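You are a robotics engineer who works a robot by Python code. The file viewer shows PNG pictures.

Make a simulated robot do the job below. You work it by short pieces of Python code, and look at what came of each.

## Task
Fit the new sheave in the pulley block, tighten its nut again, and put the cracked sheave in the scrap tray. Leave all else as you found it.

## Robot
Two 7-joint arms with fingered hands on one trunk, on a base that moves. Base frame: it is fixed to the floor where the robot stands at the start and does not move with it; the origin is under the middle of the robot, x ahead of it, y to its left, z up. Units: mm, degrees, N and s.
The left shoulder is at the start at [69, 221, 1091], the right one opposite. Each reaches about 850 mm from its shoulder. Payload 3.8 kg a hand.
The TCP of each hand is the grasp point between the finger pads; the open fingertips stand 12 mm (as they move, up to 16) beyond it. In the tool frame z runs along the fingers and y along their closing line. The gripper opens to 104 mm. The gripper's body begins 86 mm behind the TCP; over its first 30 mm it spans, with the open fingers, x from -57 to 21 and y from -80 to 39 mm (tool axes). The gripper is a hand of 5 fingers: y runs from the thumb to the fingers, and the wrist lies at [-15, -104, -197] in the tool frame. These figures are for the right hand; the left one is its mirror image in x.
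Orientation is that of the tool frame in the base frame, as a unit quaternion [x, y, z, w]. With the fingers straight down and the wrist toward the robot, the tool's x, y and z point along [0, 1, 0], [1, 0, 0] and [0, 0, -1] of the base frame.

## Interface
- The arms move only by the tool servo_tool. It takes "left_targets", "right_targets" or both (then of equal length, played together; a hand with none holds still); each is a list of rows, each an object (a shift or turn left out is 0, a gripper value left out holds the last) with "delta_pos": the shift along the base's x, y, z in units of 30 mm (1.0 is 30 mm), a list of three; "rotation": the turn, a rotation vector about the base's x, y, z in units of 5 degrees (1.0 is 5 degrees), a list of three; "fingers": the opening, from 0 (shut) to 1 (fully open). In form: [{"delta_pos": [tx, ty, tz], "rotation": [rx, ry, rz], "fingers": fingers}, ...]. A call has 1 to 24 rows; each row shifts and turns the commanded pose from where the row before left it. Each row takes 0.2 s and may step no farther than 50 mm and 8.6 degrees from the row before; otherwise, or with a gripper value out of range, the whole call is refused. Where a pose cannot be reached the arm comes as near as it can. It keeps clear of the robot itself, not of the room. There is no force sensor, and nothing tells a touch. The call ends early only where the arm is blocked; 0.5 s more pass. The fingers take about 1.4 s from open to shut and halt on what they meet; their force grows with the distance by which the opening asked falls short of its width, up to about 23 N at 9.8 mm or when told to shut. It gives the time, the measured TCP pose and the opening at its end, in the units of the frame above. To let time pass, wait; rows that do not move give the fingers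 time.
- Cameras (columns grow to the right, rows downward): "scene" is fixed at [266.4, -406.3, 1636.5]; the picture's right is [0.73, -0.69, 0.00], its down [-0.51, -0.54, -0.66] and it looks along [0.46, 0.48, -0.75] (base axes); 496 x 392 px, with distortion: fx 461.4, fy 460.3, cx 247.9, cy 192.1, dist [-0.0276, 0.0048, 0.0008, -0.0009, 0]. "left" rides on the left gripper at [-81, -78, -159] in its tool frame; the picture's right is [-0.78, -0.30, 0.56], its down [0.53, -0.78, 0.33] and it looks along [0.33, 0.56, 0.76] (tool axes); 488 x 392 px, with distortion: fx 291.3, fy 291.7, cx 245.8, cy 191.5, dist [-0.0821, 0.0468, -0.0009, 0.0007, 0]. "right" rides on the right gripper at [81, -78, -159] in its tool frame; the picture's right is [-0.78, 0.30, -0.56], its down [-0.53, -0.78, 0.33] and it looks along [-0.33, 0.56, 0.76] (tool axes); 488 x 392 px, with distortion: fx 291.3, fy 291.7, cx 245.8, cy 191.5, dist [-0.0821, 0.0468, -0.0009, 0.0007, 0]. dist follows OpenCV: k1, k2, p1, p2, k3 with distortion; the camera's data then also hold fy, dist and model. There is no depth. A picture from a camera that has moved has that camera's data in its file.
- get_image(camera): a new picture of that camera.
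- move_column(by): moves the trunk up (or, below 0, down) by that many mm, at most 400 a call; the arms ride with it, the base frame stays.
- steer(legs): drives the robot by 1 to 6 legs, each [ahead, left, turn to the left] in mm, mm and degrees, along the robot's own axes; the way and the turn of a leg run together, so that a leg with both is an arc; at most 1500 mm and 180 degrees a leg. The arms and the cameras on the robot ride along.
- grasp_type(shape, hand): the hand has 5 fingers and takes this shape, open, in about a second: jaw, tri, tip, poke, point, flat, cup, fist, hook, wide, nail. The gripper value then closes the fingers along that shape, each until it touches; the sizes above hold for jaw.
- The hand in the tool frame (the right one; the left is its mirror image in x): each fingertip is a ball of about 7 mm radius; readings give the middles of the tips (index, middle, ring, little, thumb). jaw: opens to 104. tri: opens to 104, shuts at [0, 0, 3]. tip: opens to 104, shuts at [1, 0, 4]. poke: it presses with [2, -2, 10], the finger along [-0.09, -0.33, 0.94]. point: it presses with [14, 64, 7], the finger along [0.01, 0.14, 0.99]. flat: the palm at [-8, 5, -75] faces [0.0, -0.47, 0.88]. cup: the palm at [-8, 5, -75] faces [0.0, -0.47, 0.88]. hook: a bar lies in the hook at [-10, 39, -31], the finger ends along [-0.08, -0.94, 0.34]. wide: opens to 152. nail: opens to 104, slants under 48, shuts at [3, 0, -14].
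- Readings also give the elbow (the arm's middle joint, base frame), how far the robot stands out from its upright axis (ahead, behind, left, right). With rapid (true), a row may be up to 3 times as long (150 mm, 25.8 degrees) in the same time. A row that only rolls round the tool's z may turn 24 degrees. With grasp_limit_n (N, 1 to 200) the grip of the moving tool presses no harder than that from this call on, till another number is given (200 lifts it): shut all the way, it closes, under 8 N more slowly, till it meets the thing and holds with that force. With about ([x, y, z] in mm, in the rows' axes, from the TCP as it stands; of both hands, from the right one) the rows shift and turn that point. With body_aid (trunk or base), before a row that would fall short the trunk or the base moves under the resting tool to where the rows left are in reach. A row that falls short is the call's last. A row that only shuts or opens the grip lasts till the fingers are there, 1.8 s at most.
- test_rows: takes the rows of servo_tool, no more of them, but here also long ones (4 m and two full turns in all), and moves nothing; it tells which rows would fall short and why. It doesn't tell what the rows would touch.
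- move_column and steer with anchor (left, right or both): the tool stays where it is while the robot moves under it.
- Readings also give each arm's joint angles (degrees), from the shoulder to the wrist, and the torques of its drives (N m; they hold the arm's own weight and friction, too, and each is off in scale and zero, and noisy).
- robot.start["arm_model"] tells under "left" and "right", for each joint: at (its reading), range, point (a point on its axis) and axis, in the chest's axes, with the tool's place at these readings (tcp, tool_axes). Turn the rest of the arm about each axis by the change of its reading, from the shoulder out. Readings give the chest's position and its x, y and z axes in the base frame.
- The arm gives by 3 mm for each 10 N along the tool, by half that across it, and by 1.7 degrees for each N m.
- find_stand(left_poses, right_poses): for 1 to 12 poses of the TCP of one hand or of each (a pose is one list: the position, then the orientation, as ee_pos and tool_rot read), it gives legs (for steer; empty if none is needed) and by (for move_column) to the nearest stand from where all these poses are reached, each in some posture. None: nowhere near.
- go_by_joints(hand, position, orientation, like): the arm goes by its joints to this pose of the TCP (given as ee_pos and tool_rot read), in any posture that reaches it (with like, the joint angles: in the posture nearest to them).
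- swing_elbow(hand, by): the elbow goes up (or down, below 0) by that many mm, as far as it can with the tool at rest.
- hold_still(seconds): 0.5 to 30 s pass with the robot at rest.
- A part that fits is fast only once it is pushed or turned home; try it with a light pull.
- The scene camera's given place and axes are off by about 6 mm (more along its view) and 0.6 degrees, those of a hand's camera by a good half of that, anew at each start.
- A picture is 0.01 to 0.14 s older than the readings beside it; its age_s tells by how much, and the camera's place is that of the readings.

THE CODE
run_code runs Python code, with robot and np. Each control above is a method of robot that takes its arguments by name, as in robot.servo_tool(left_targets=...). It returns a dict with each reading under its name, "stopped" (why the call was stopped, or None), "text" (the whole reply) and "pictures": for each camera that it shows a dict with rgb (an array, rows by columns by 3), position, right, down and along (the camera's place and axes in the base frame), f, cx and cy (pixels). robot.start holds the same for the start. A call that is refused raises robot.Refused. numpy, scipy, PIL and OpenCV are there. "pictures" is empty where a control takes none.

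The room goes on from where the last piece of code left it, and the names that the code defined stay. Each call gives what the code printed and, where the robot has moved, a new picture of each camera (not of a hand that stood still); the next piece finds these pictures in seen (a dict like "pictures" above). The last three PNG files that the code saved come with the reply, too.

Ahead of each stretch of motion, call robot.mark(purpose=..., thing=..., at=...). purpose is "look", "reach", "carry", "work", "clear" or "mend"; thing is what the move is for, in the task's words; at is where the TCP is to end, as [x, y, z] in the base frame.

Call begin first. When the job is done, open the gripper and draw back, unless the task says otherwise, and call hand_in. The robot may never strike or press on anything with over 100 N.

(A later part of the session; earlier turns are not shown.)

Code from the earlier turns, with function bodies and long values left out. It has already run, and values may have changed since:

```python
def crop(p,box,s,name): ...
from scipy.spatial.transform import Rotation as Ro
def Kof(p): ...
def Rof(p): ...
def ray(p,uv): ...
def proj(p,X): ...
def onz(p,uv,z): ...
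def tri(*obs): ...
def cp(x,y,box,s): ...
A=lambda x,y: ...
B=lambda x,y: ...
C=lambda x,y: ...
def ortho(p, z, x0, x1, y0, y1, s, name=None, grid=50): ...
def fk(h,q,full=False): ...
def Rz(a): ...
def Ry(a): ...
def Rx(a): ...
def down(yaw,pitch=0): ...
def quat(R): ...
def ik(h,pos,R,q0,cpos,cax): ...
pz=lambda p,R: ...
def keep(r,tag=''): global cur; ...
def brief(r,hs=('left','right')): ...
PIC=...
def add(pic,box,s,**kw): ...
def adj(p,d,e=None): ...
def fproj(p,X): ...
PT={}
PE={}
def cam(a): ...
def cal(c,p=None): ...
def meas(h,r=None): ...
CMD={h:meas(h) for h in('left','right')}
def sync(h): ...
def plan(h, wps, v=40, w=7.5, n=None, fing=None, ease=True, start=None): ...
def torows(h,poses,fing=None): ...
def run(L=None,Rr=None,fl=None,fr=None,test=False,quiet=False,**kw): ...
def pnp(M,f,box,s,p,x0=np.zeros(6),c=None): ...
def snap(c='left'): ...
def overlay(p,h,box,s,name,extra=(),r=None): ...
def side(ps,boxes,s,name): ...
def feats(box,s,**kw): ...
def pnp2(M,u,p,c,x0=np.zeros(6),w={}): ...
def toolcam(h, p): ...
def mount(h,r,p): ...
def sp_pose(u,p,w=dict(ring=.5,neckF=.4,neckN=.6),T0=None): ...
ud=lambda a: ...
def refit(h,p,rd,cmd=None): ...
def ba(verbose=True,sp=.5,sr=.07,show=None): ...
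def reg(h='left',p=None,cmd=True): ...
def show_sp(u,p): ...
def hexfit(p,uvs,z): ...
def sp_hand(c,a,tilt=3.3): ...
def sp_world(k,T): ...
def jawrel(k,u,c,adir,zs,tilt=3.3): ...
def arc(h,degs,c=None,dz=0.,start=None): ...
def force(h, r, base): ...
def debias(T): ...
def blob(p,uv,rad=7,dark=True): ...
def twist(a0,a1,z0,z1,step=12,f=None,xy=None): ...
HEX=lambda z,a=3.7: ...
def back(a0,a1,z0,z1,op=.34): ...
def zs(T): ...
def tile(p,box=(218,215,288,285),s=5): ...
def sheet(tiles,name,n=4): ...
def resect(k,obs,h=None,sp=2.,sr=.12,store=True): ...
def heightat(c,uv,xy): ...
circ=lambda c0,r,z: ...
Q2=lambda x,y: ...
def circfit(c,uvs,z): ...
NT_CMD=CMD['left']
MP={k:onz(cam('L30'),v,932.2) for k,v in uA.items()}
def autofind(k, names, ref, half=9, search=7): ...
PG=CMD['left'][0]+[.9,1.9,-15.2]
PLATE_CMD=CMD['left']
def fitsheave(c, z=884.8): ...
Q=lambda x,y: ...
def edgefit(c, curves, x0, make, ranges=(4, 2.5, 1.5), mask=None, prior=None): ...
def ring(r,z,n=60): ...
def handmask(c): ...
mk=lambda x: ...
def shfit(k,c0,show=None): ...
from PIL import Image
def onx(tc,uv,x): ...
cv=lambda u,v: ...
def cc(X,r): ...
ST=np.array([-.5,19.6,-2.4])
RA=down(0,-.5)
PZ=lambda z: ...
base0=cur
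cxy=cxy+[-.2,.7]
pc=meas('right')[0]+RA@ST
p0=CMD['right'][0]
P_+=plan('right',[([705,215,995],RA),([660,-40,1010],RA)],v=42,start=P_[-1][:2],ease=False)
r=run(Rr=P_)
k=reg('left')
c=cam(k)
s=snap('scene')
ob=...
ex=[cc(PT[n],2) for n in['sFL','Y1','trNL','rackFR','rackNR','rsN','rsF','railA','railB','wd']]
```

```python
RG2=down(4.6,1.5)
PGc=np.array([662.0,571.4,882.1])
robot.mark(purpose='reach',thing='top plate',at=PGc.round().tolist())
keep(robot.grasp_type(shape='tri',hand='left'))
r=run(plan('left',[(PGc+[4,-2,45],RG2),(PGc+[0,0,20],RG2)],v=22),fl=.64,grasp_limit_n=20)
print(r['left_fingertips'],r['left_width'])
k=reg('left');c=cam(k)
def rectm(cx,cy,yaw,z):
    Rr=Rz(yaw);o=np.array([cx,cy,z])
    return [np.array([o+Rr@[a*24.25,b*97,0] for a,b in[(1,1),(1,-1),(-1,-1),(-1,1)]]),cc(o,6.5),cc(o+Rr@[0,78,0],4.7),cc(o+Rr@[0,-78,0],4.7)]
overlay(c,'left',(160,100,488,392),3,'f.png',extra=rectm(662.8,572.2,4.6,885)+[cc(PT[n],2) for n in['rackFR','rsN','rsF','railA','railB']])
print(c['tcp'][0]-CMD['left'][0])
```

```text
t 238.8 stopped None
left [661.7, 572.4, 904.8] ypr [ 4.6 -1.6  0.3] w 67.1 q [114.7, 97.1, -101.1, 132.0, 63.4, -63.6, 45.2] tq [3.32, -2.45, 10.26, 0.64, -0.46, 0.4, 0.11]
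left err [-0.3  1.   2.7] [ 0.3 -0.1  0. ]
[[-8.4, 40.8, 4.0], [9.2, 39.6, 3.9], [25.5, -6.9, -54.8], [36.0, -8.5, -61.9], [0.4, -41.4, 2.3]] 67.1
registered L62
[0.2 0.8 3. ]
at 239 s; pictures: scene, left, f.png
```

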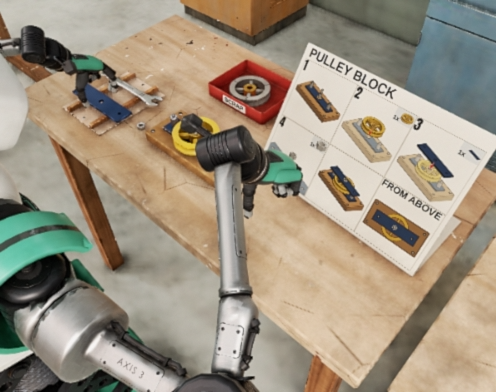

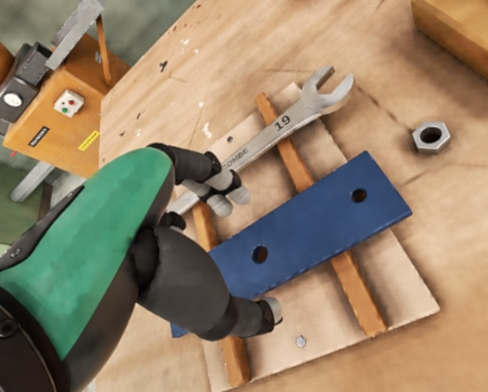

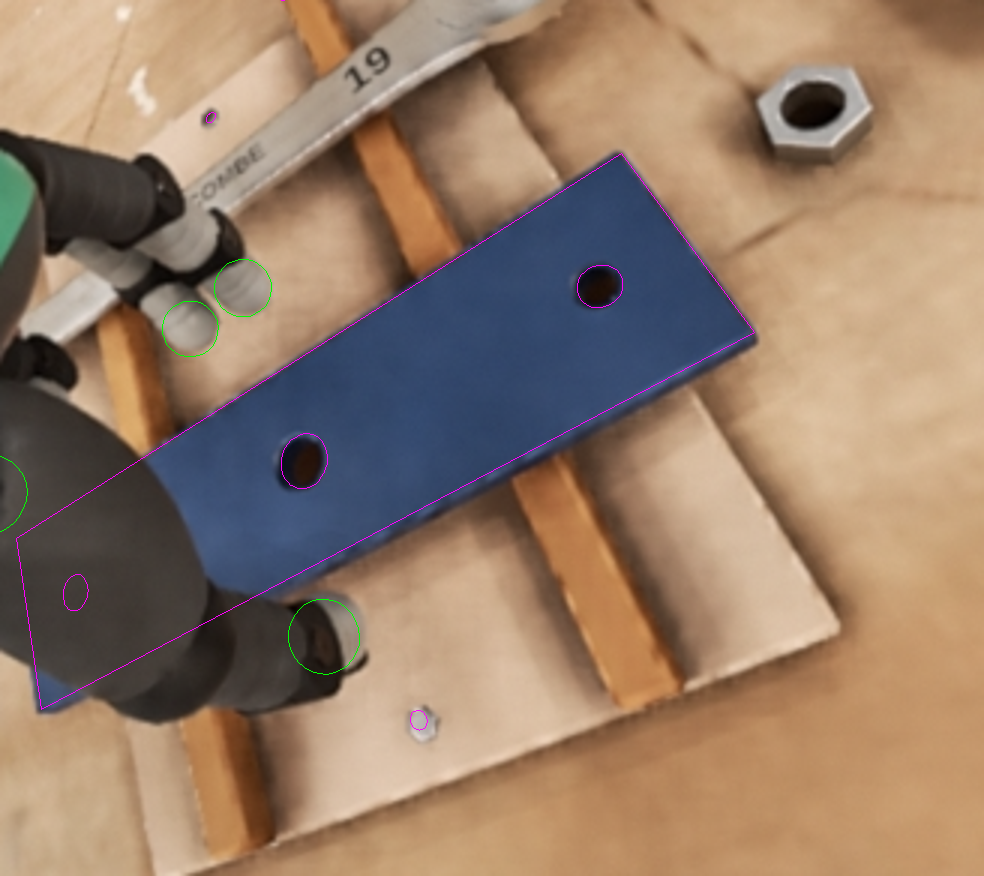

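```python
PGc=PGc+[.3,.2,-.2]
r=run([(PGc+[0,0,12],RG2),(PGc+[0,0,3],RG2),(PGc,RG2)],quiet=True)
r=run([(PGc,RG2,0.)]*3,grasp_limit_n=20)
print(r['left_fingertips'],r['left_width'])
k=reg('left');c=cam(k)
overlay(c,'left',(160,100,488,392),3,'f.png',extra=rectm(662.6,572.3,4.6,885))
robot.mark(purpose='carry',thing='top plate',at=[740,269,932])
r=run([(PGc+[0,0,4],RG2),(PGc+[0,0,13],RG2),(PGc+[1,-3,24],RG2),(PGc+[2,-6,30],RG2)])
print(r['left_fingertips'],r['left_width'])
k2=reg('left');c2=cam(k2)
overlay(c2,'left',(160,100,488,392),3,'g.png',extra=rectm(664.6,566.3,4.6,915))
```

```text
t 241.6 stopped None
left [662.8, 572.2, 886.2] ypr [ 4.5 -1.6  0.3] w 42.0 q [113.6, 97.1, -103.1, 132.0, 60.7, -61.3, 46.6] tq [4.25, -2.25, 10.18, 0.71, -0.27, 0.23, 0.06]
left err [0.5 0.6 4.3] [ 0.3 -0.  -0.1]
[[-8.1, 28.1, 4.3], [8.7, 29.5, 4.7], [25.9, -6.9, -59.3], [36.4, -7.3, -67.2], [0.5, -30.9, 3.2]] 42.0
registered L63
t 243.4 stopped None
left [664.1, 565.2, 916.0] ypr [ 4.5 -1.6  0.3] w 40.4 q [115.5, 95.9, -99.0, 132.2, 65.0, -65.8, 45.8] tq [5.28, -2.58, 12.74, 0.5, -0.74, 0.74, 0.19]
left err [-0.2 -0.4  4.1] [ 0.3 -0.  -0.1]
[[-8.9, 28.2, 3.4], [8.1, 27.3, 4.5], [25.8, -5.2, -65.3], [37.0, -5.9, -70.3], [-0.8, -30.9, 3.8]] 40.4
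registered L64
at 243 s; pictures: scene, left, f.png, g.png
```

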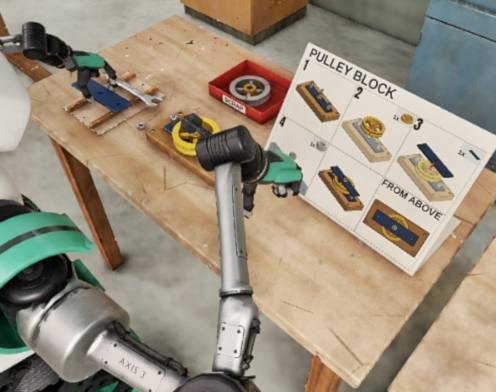

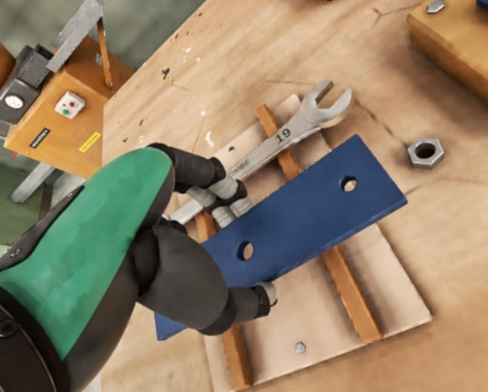

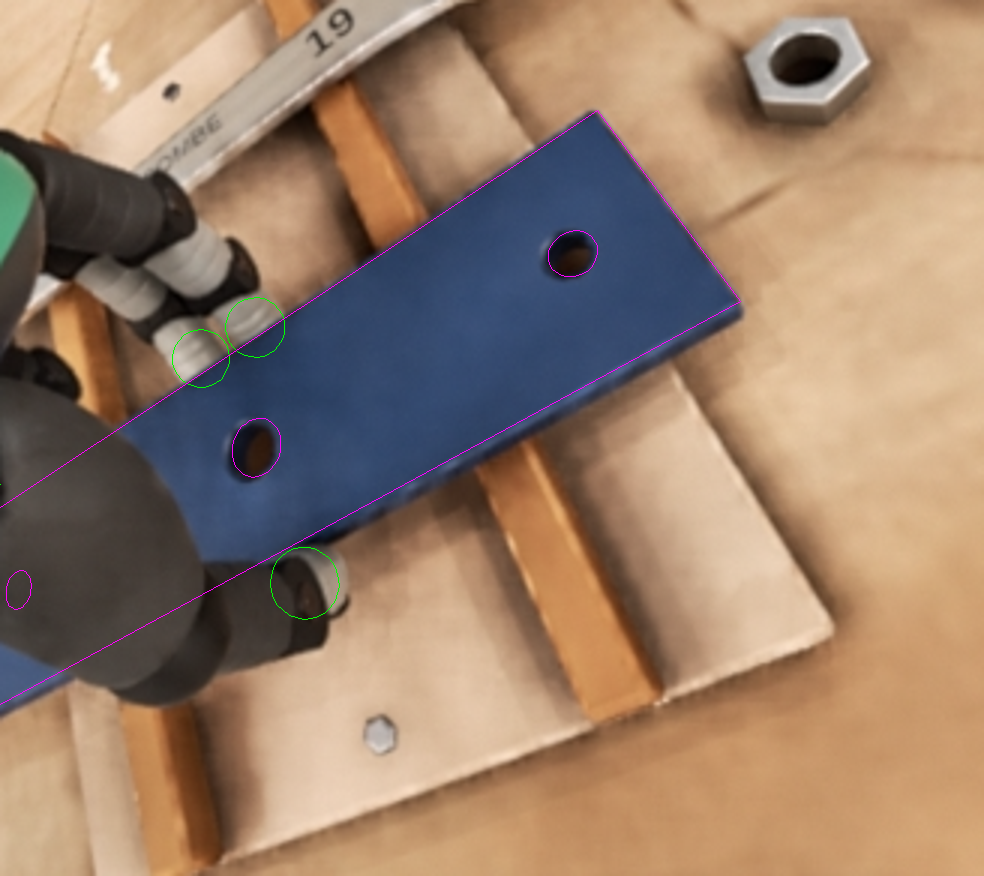

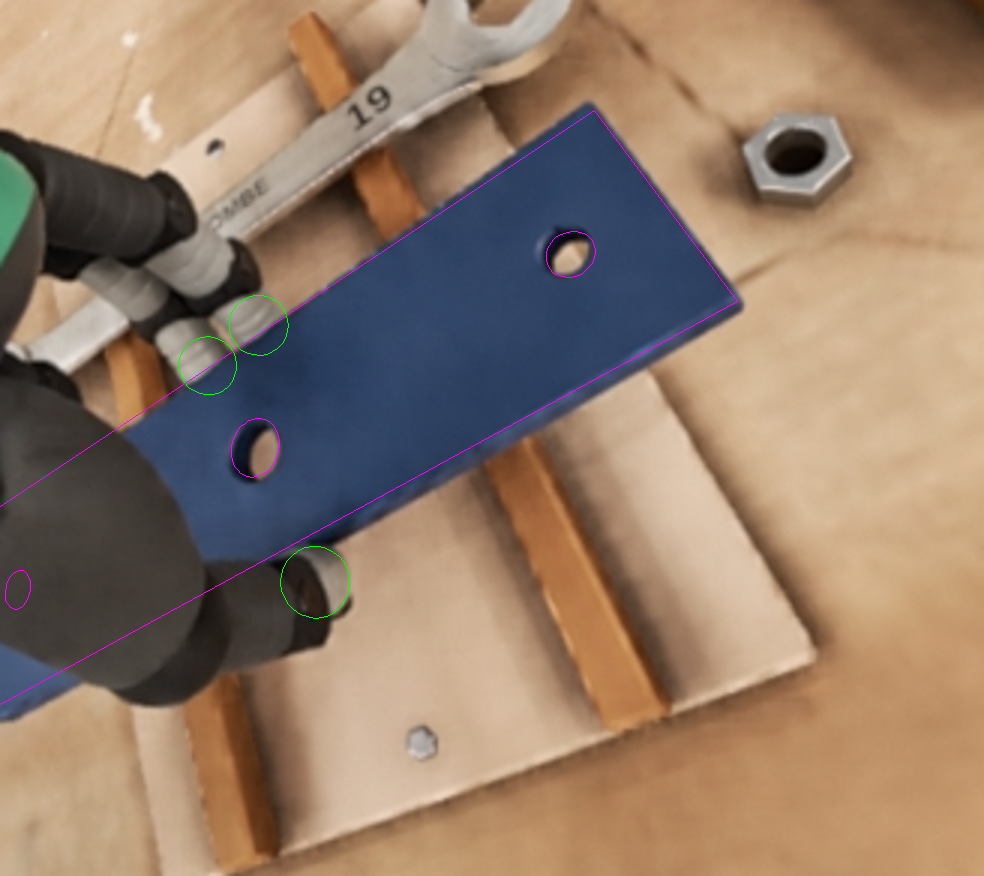

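```python
def ln(a,b,n):
    a=np.array(a,float);b=np.array(b,float);t=np.linspace(0,1,n)[:,None];return (a+(b-a)*t,np.tile((b-a)/np.linalg.norm(b-a),(n,1)))
def ci(o,r,n=16,a0=0,a1=360):
    a=np.radians(np.linspace(a0,a1,n,endpoint=False));return (np.array(o)+np.c_[r*np.cos(a),r*np.sin(a),0*a],np.c_[-np.sin(a),np.cos(a),0*a])
W2=24.3;L2=97.3
PLC=[ln([W2,-94,0],[W2,-22,0],25),ln([W2,22,0],[W2,40,0],8),ln([-21,-L2,0],[21,-L2,0],14),ln([-W2,-94,-7],[-W2,-14,-7],25),ln([-W2,80,-7],[-W2,94,-7],6),ln([-22,L2,0],[-5,L2,0],8),ci([0,0,0],6.6),ci([0,-78,0],4.8)]
def mkp(x): return x[:3],Ro.from_rotvec(np.radians([x[3],x[4],0])).as_matrix()@Rz(x[5])
def plfit(k,x0,show=None,ranges=(3,2,1.5)):
    c=cam(k);x,n,e=edgefit(c,PLC,x0,mkp,ranges=ranges);t,R=mkp(x)
    tc=toolcam('left',c);Rt=Rof(c).T@Rof(tc);pt=c['position']-Rt@tc['position']
    print(k,'plate',x.round(2).tolist(),n,round(e,2),'in tool',Rt.T@(t-pt))
    if show:overlay(c,None,(130,100,460,360),3,show,extra=[cu[0]@R.T+t for cu in PLC])
    return x,Rt.T@(t-pt),Rt.T@R
a=plfit('L62',[662.6,572.3,885,0,0,4.6])
a=plfit('L63',[662.6,572.3,885,0,0,4.6],'f.png')
b=plfit('L64',[664.6,566.3,916,0,0,4.6],'g.png')
print(np.degrees(Ro.from_matrix(b[2]@a[2].T).as_rotvec()))
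```

```text
L62 plate [661.68, 572.36, 887.35, -0.06, -1.69, 4.7] 109 0.22 in tool [ 0.2 -1.  17.8]
L63 plate [661.34, 572.82, 887.15, -0.29, -0.82, 4.53] 114 0.22 in tool [ 0.8 -1.4 -2.2]
L64 plate [662.93, 566.07, 916.3, -2.41, -1.76, 4.8] 114 0.04 in tool [ 0.5 -1.6 -1.1]
[-0.8 -2.2 -0.3]
at 243 s; pictures: f.png, g.png
```

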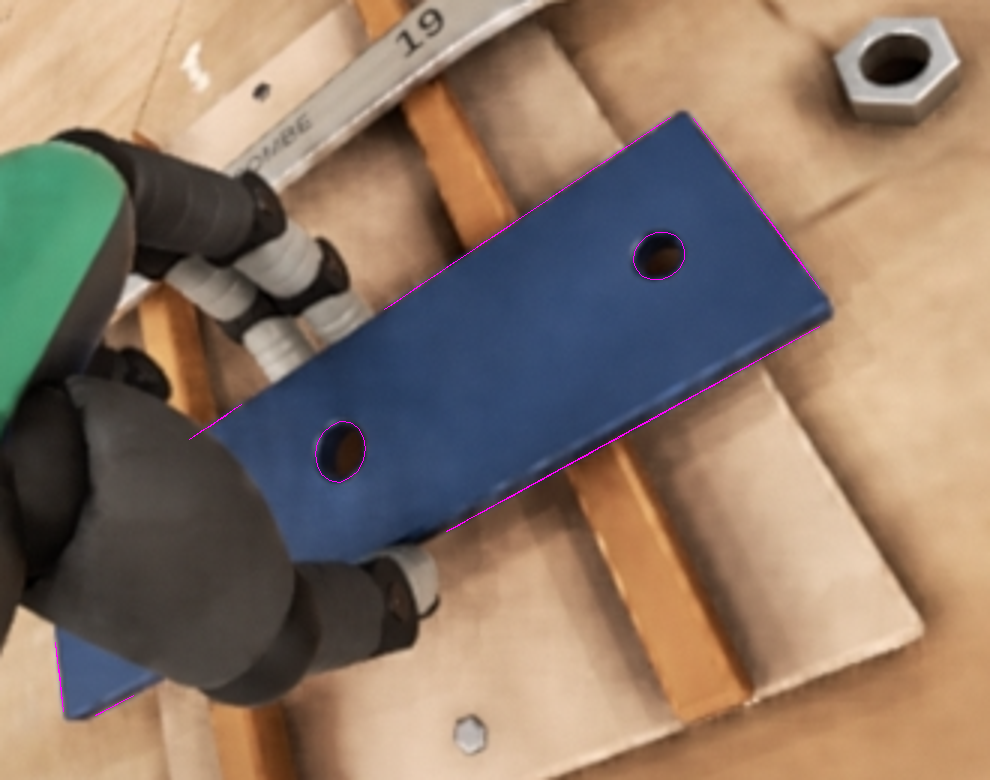

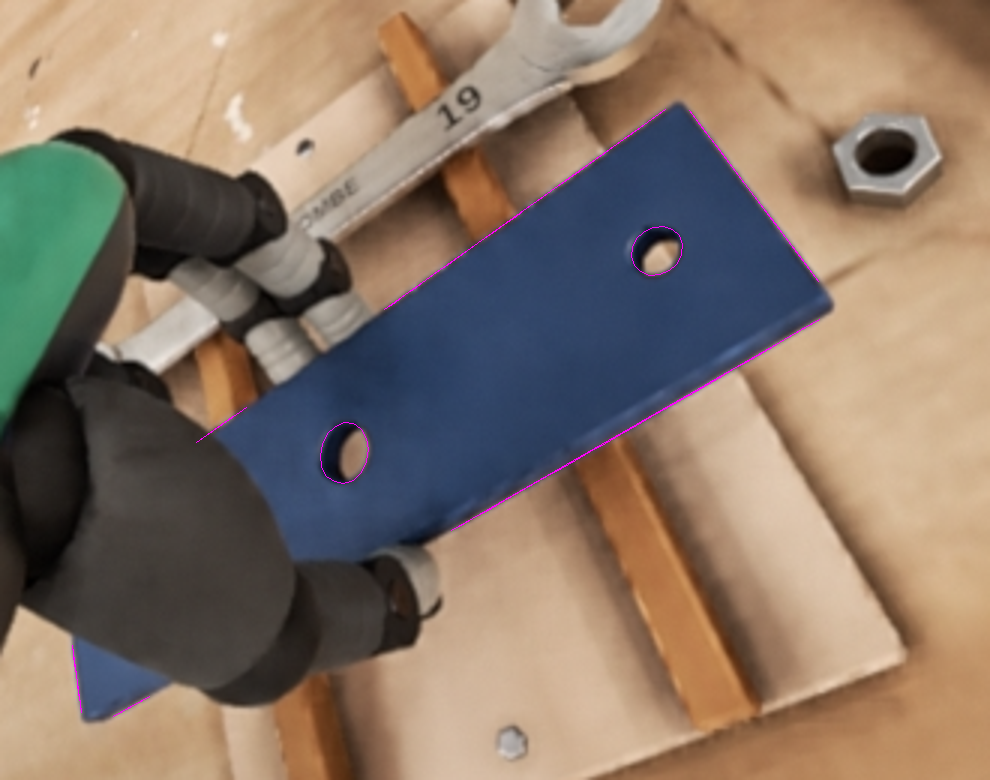

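```python
RP=Rx(1.5)@down(3.5,1.3)
hv=np.array([741.0,269.3,957])
P_=plan('left',[([684,500,950],down(4.3,1.5)),([712,400,963],RP),([738,290,961],RP),(hv,RP)],v=34)
print(len(P_))
r=run(P_)
print(r['left_fingertips'],r['left_width'])
k=reg('left');pc=meas('left')[0];b=plfit(k,[pc[0]-1.3,pc[1]+.5,pc[2]+1,-1,-1.5,3.7],'g.png',ranges=(6,3,2,1.5))
c=cam(k)
ex=[cc([739.5,268.8,945],6),cc([734.6,346.6,932],3.5),cc([744.6,191,932],3.5)]+[cc(PT[n],5) for n in['sFL','sNL','sFR','sNR']]+[cc(PT[n],1) for n in['Y1','Y3','Y4','card']]
overlay(c,None,(160,80,488,392),3,'f.png',extra=ex)
```

```text
11
t 246.1 stopped None
left [743.2, 269.4, 959.3] ypr [ 3.5 -1.5  1.7] w 40.6 q [119.0, 33.0, -97.7, 109.9, 65.6, -81.9, 82.2] tq [11.68, -0.01, 13.87, -0.69, -1.12, 0.25, 0.17]
left err [2.2 0.1 2.3] [ 0.2 -0.1  0. ]
[[-8.9, 28.2, 3.4], [8.1, 27.3, 4.5], [25.8, -5.2, -65.3], [37.0, -5.9, -70.3], [-0.8, -30.9, 3.8]] 40.6
registered L65
L65 plate [740.6, 270.01, 960.3, -0.78, -2.37, 3.99] 105 0.23 in tool [ 0.4 -1.6 -0.9]
at 246 s; pictures: scene, left, g.png, f.png
```

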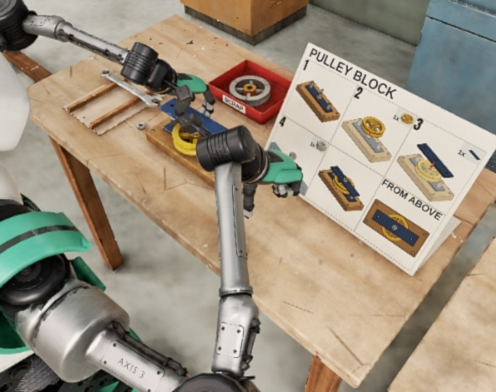

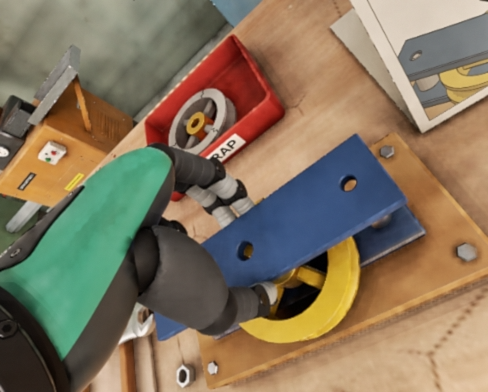

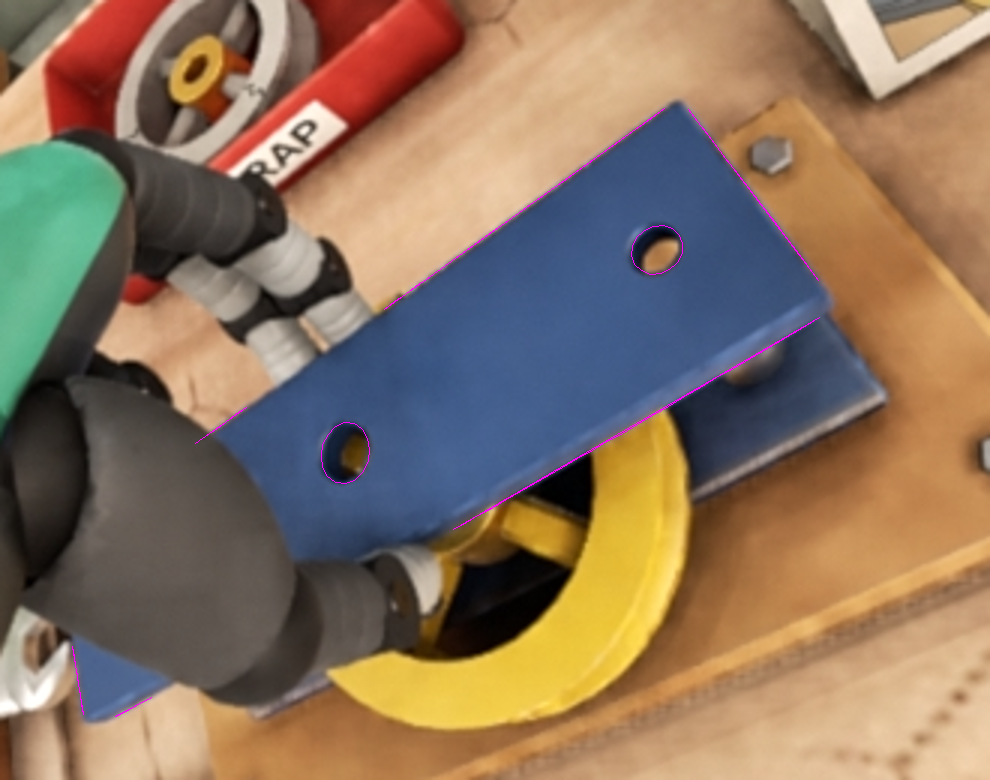

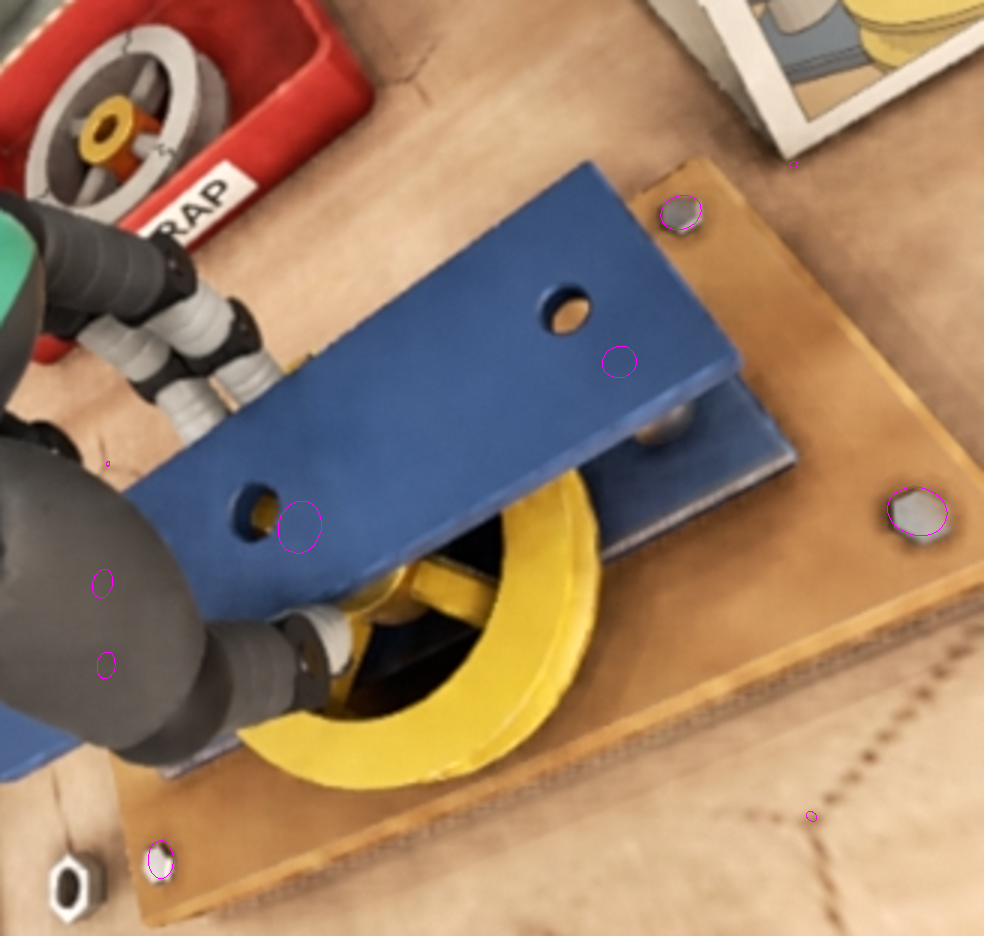

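```python
for k_,(h,p) in PIC.items():
    if h=='left' and 'tcp' in p and abs(p['tcp'][0][1]-269)<12 and abs(p['tcp'][0][0]-740)<10:
        print(k_,p['tcp'][0],round(np.degrees(np.arctan2(p['tcp'][1][1,1],p['tcp'][1][0,1])),1),k_ in PE)
```

```text
L20 [739.2 268.6 967.1] -146.2 True
L22 [738.5 268.8 945.5] -146.2 False
L23 [739.7 269.1 946.4] 94.0 False
L24 [739.7 269.  946. ] -146.2 False
L25 [739.3 269.2 952.9] -146.2 False
L26 [739.5 269.6 962.5] -146.2 False
L29 [739.4 265.  955.7] 3.7 True
L30 [740.2 264.8 932.6] 3.5 True
L31 [740.3 264.4 941.6] 3.6 True
L33 [739.3 267.6 948.4] 3.7 True
L34 [740.7 270.5 933.3] 3.7 False
L35 [741.1 270.4 944.4] 3.7 False
L38 [739.3 268.  947.8] -41.4 True
L39 [739.3 269.  922.7] -41.4 False
L40 [739.3 269.1 941.4] -41.3 False
L41 [739.5 269.1 982.4] -41.3 False
L65 [742.3 269.8 959.5] 3.4 False
at 246 s; pictures: none, as the robot has not moved
```

```python
names=['sFR','sNR','sNL','Y3','card','labTR','labBR','trNR','Y2']
res={}
for k_ in['L34','L35','L65']:
    PE.pop(k_,None)
    ob=autofind(k_,names,'L33',half=6,search=4);print()
    cq=cam(k_);print({n:np.round(v-fproj(cq,PT[n])[0],1).tolist() for n,v in ob.items()})
    ob={n:v for n,v in ob.items() if n in['sFR','sNR','sNL','Y3','card','trNR']}
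    resect(k_,ob)
ob=autofind('L33',names,'L33',half=6,search=4);cq=cam('L33');print({n:np.round(v-fproj(cq,PT[n])[0],1).tolist() for n,v in ob.items()})
s33=plfit('L33',[739.5,268.8,933,0,0,3.7])
s34=plfit('L34',[739.5,268.8,933,0,0,3.7],'f.png')
s35=plfit('L35',[739.5,268.8,944,0,0,3.7])
s65=plfit('L65',b[0],'g.png')
```

```text
sFR 0.85; sNR 0.77; sNL 0.98; Y3 0.99; card 0.98; labTR 1.0; labBR 0.99; trNR 0.94; Y2 0.98; 
{'sFR': [-1.0, -0.8], 'sNR': [-1.2, -1.0], 'sNL': [-0.8, -0.8], 'Y3': [-1.2, -1.2], 'card': [-1.0, -0.5], 'labTR': [-0.8, -0.2], 'labBR': [-0.8, -0.2], 'trNR': [-1.0, 0.0], 'Y2': [-0.8, -0.2]}
L34 tcp [740.  270.3 933. ] minus cmd [ -1.   1. -24.] sd [0.4 0.4 0.4] res [-0.1  0.1 -0.2 -0.   0.1  0.1  0.1  0.2 -0.1 -0.1  0.3 -0.3]
sFR 0.86; sNR 0.82; sNL 0.99; Y3 0.99; card 0.99; labTR 1.0; labBR 0.99; trNR 0.97; Y2 0.98; 
{'sFR': [0.0, -0.8], 'sNR': [0.2, -0.5], 'sNL': [-0.8, -0.2], 'Y3': [0.0, -0.5], 'card': [0.2, -0.8], 'labTR': [-0.2, -0.8], 'labBR': [-0.2, -0.8], 'trNR': [-0.5, -0.5], 'Y2': [-0.2, -0.8]}
L35 tcp [741.  270.6 943.6] minus cmd [ -0.    1.3 -13.4] sd [0.4 0.5 0.4] res [-0.1 -0.  -0.1 -0.1  0.2  0.   0.   0.2 -0.2  0.   0.2 -0.2]
sFR 0.95; sNR 0.81; sNL 0.98; Y3 0.99; card 0.99; labTR 1.0; labBR 1.0; trNR 0.95; Y2 0.99; 
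{'sFR': [0.2, 1.0], 'sNR': [1.2, 1.5], 'sNL': [-0.5, 1.8], 'Y3': [0.5, 2.0], 'card': [-2.2, -1.8], 'labTR': [-0.2, 0.8], 'labBR': [-0.5, 0.8], 'trNR': [-0.2, 0.5], 'Y2': [0.0, 0.5]}
L65 tcp [743.4 269.6 958.5] minus cmd [2.4 0.3 1.5] sd [0.5 0.5 0.5] res [-0.2 -0.4 -0.5 -0.2 -0.   0.   0.2 -0.1  2.4  2.1 -0.3 -0.2]
sFR 1.0; sNR 1.0; sNL 1.0; Y3 1.0; card 1.0; labTR 1.0; labBR 1.0; trNR 1.0; Y2 1.0; {'sFR': [0.0, 0.0], 'sNR': [0.0, 0.0], 'sNL': [0.0, 0.0], 'Y3': [0.0, 0.0], 'card': [0.0, 0.0], 'labTR': [0.0, 0.0], 'labBR': [0.0, 0.0], 'trNR': [0.0, 0.0], 'Y2': [0.0, 0.0]}
L33 plate [738.86, 268.85, 933.94, -0.36, -1.6, 3.36] 108 0.24 in tool [ 1.5 -0.3 13.7]
L34 plate [738.83, 268.88, 933.72, 0.03, -1.45, 3.48] 108 0.22 in tool [-1.3 -1.3 -0.8]
L35 plate [739.49, 269.33, 943.64, 0.24, -1.91, 3.34] 113 0.24 in tool [-1.2 -1.5 -0.1]
L65 plate [741.8, 269.76, 959.31, -0.77, -2.3, 3.92] 106 0.17 in tool [ 0.4 -1.6 -0.9]
at 246 s; pictures: f.png, g.png
```

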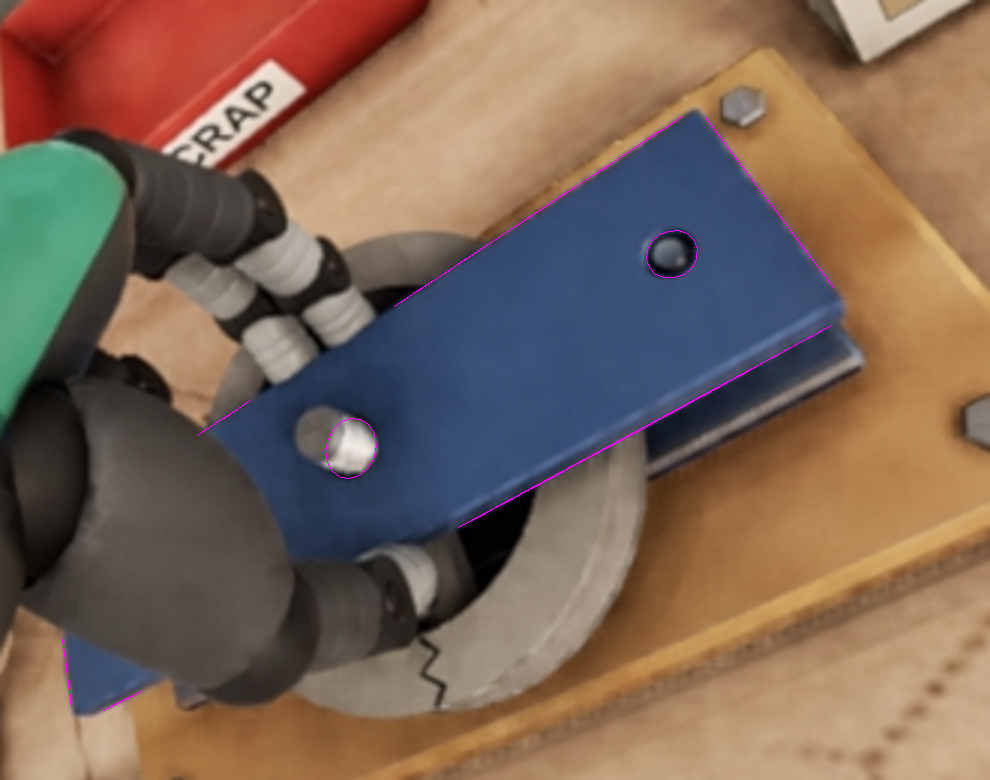

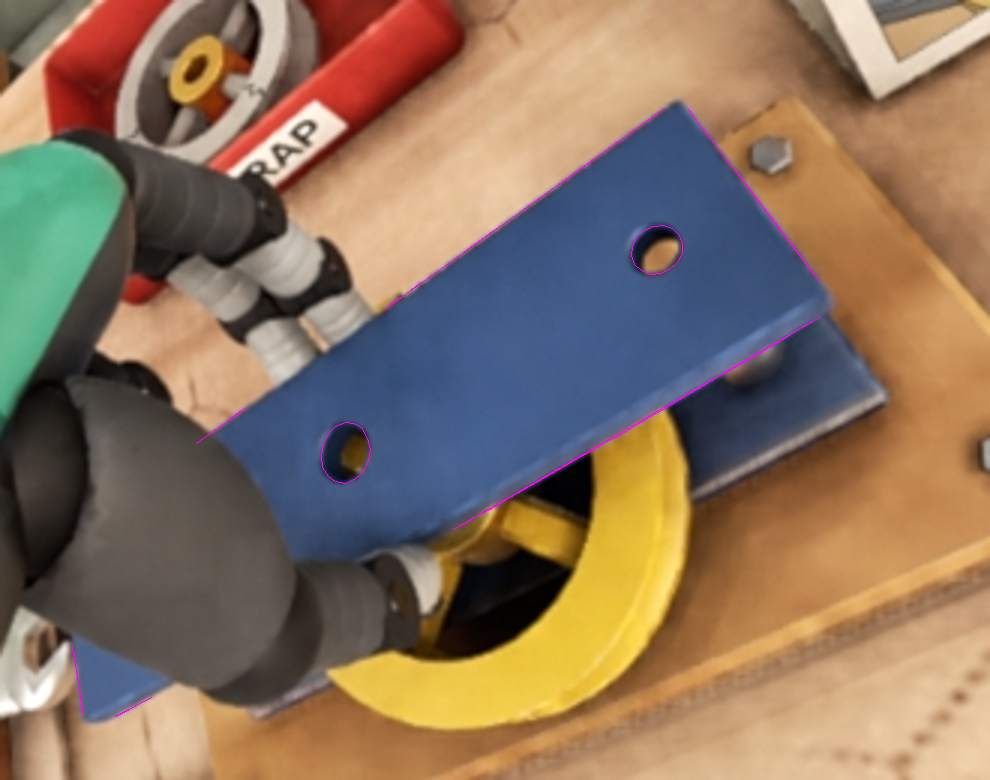

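```python
SEAT=np.array([738.9,268.9,933.8,-.1,-1.55,3.42])
def plcheck(x0,show='g.png'):
    k=reg('left');ob=autofind(k,['sFR','sNR','sNL','Y3','trNR','labTR'],'L33',half=6,search=4);print();resect(k,ob)
    s=plfit(k,x0,show);print('to seat',(SEAT-s[0]).round(2).tolist());return s
RP=Ro.from_rotvec(np.radians([.5,.7,-.4])).as_matrix()@RP
hv2=hv+[-2.5,-.8,-3.5]
r=run([(hv2+[0,0,1],RP),(hv2,RP)])
s=plcheck(s65[0]+[-2.5,-.8,-3.5,.5,.7,-.4])
```

```text
t 246.8 stopped None
left [740.0, 267.7, 956.2] ypr [ 2.9 -0.8  2.3] w 40.6 q [118.8, 32.8, -97.8, 110.1, 65.9, -82.2, 82.0] tq [11.26, 0.29, 13.76, -0.68, -1.24, -0.04, 0.06]
left err [ 1.5 -0.8  2.7] [ 0.3 -0.1 -0.2]
registered L66
sFR 0.88; sNR 0.72; sNL 0.98; Y3 0.99; trNR 0.97; labTR 0.99; 
L66 tcp [739.4 267.9 955.4] minus cmd [ 0.9 -0.6  1.9] sd [0.5 0.5 0.5] res [-0.3  0.2  0.5  0.1  0.3  0.  -0.5 -0.1  0.1 -0.4 -0.1  0. ]
L66 plate [738.03, 268.04, 956.43, -0.67, -1.25, 3.37] 116 0.21 in tool [ 0.3 -1.6 -0.9]
to seat [0.87, 0.86, -22.63, 0.57, -0.3, 0.05]
at 247 s; pictures: scene, left, g.png
```

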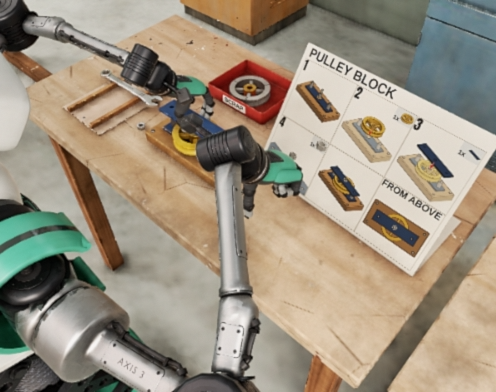

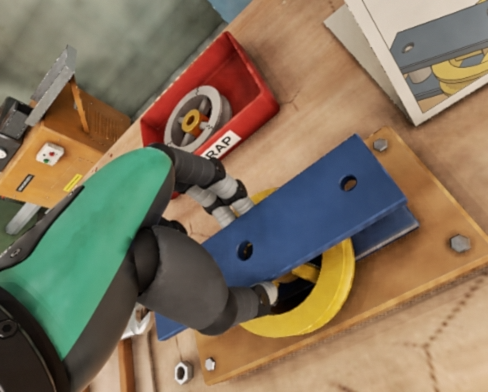

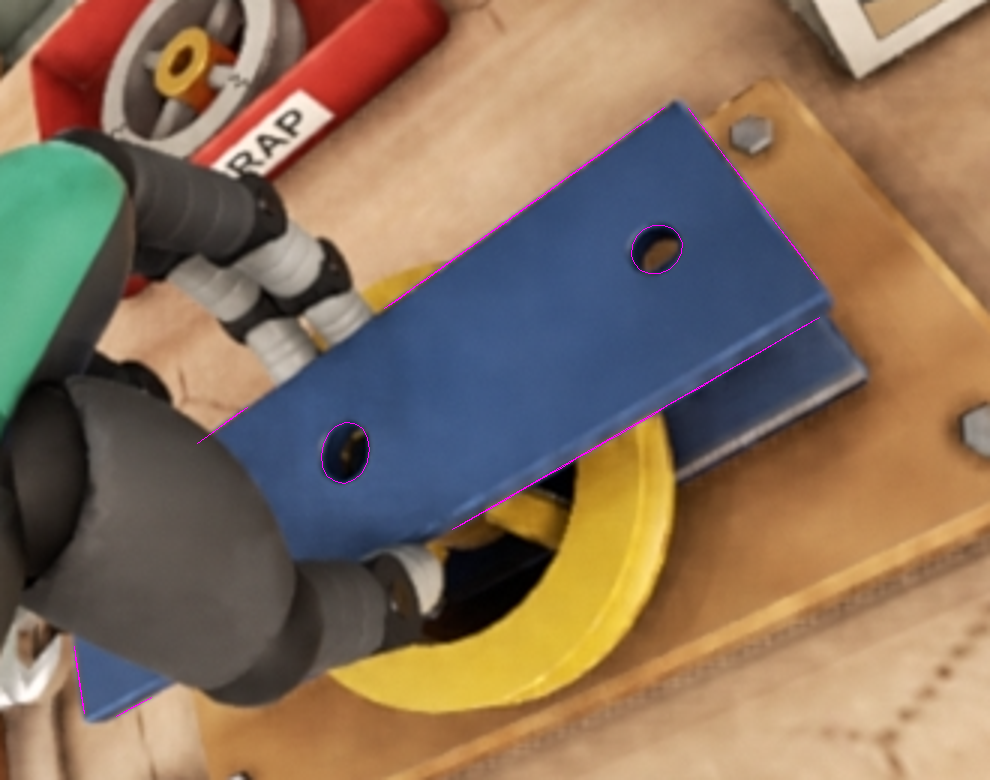

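```python
RP=Ro.from_rotvec(np.radians([.4,-.1,0])).as_matrix()@RP
hv3=hv2+[.7,.7,0];b0=cur
r=run([(hv3+[0,0,-1],RP),(hv3+[0,0,-3],RP),(hv3+[0,0,-5.5],RP),(hv3+[0,0,-7.5],RP)])
print(force('left',r,b0),r['left_fingertips'])
s=plcheck(s[0]+[.7,.7,-7.5,.4,0,0])
```

```text
t 248.1 stopped None
left [740.0, 268.5, 948.5] ypr [ 2.9 -1.   2.3] w 40.6 q [118.6, 32.8, -99.0, 110.4, 65.2, -81.2, 82.7] tq [11.48, -0.74, 13.15, -0.61, -0.75, 0.11, 0.01]
left err [ 0.8 -0.7  2.5] [-0.1 -0.1 -0.2]
[-1.7 -0.9 -0.7] [[-8.9, 28.2, 3.4], [8.1, 27.3, 4.5], [25.8, -5.2, -65.3], [37.0, -5.9, -70.3], [-0.8, -30.9, 3.8]]
registered L67
sFR 0.8; sNR 0.8; sNL 0.98; Y3 0.99; trNR 0.96; labTR 1.0; 
L67 tcp [739.7 268.8 948.5] minus cmd [ 0.5 -0.4  2.5] sd [0.4 0.5 0.5] res [ 0.  -0.1  0.1  0.3  0.2 -0.1 -0.2 -0.1  0.  -0.3 -0.2  0.1]
L67 plate [738.5, 268.8, 949.43, -0.6, -1.33, 3.4] 115 0.23 in tool [ 0.3 -1.5 -0.9]
to seat [0.4, 0.1, -15.63, 0.5, -0.22, 0.02]
at 248 s; pictures: scene, left, g.png
```

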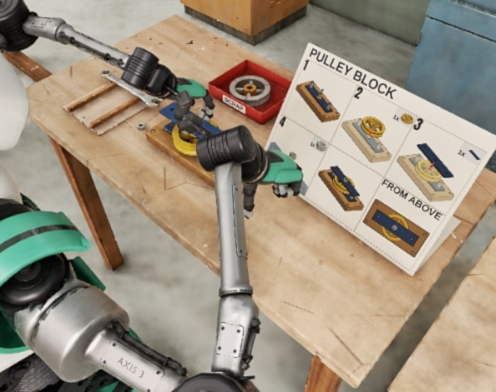

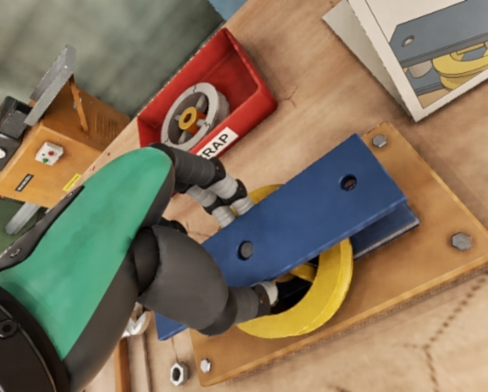

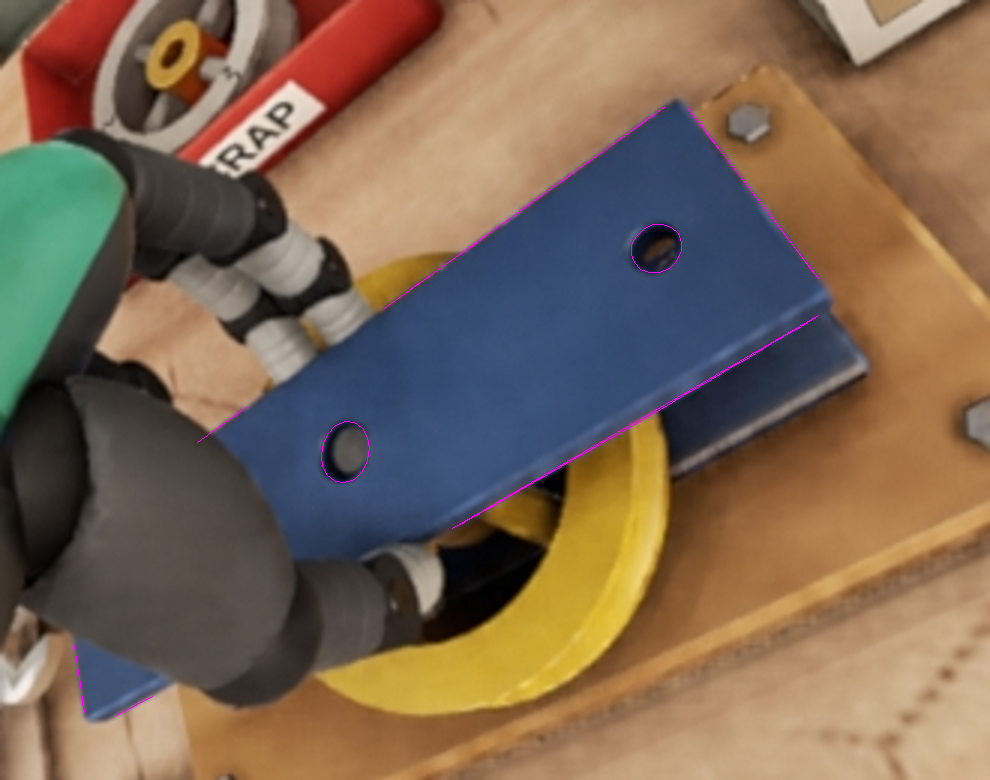

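```python
RP=Ro.from_rotvec(np.radians([.3,-.1,0])).as_matrix()@RP
p0=CMD['left'][0]+[.4,.1,0]
r=run([(p0+[0,0,-z],RP) for z in[3,7,10.5,14,16.3]])
print(force('left',r,b0),r['left_fingertips'])
s=plcheck(SEAT)
```

```text
t 249.2 stopped None
left [740.0, 269.1, 931.9] ypr [ 2.9 -0.9  2.9] w 40.5 q [117.2, 32.3, -100.1, 110.4, 63.2, -80.8, 83.5] tq [10.48, 0.51, 12.39, -0.63, -0.99, -0.01, 0.1]
left err [ 0.4 -0.2  2.2] [ 0.2  0.1 -0.1]
[ 0.4 -0.2 -2.7] [[-8.9, 28.2, 3.4], [8.1, 27.3, 4.5], [25.8, -5.2, -65.3], [37.0, -5.9, -70.3], [-0.8, -30.9, 3.8]]
registered L68
sFR 0.9; sNR 0.62; sNL 0.98; Y3 1.0; trNR 0.94; labTR 1.0; 
L68 tcp [740.6 269.5 932.4] minus cmd [1.  0.2 2.7] sd [0.4 0.4 0.4] res [ 0.1 -0.  -0.8  0.1  0.1  0.1  0.3  0.1  0.3 -0.4 -0.1 -0.1]
L68 plate [739.04, 269.47, 933.56, -0.21, -1.24, 3.36] 108 0.21 in tool [ 0.3 -1.7 -1.2]
to seat [-0.14, -0.57, 0.24, 0.11, -0.31, 0.06]
at 249 s; pictures: scene, left, g.png
```

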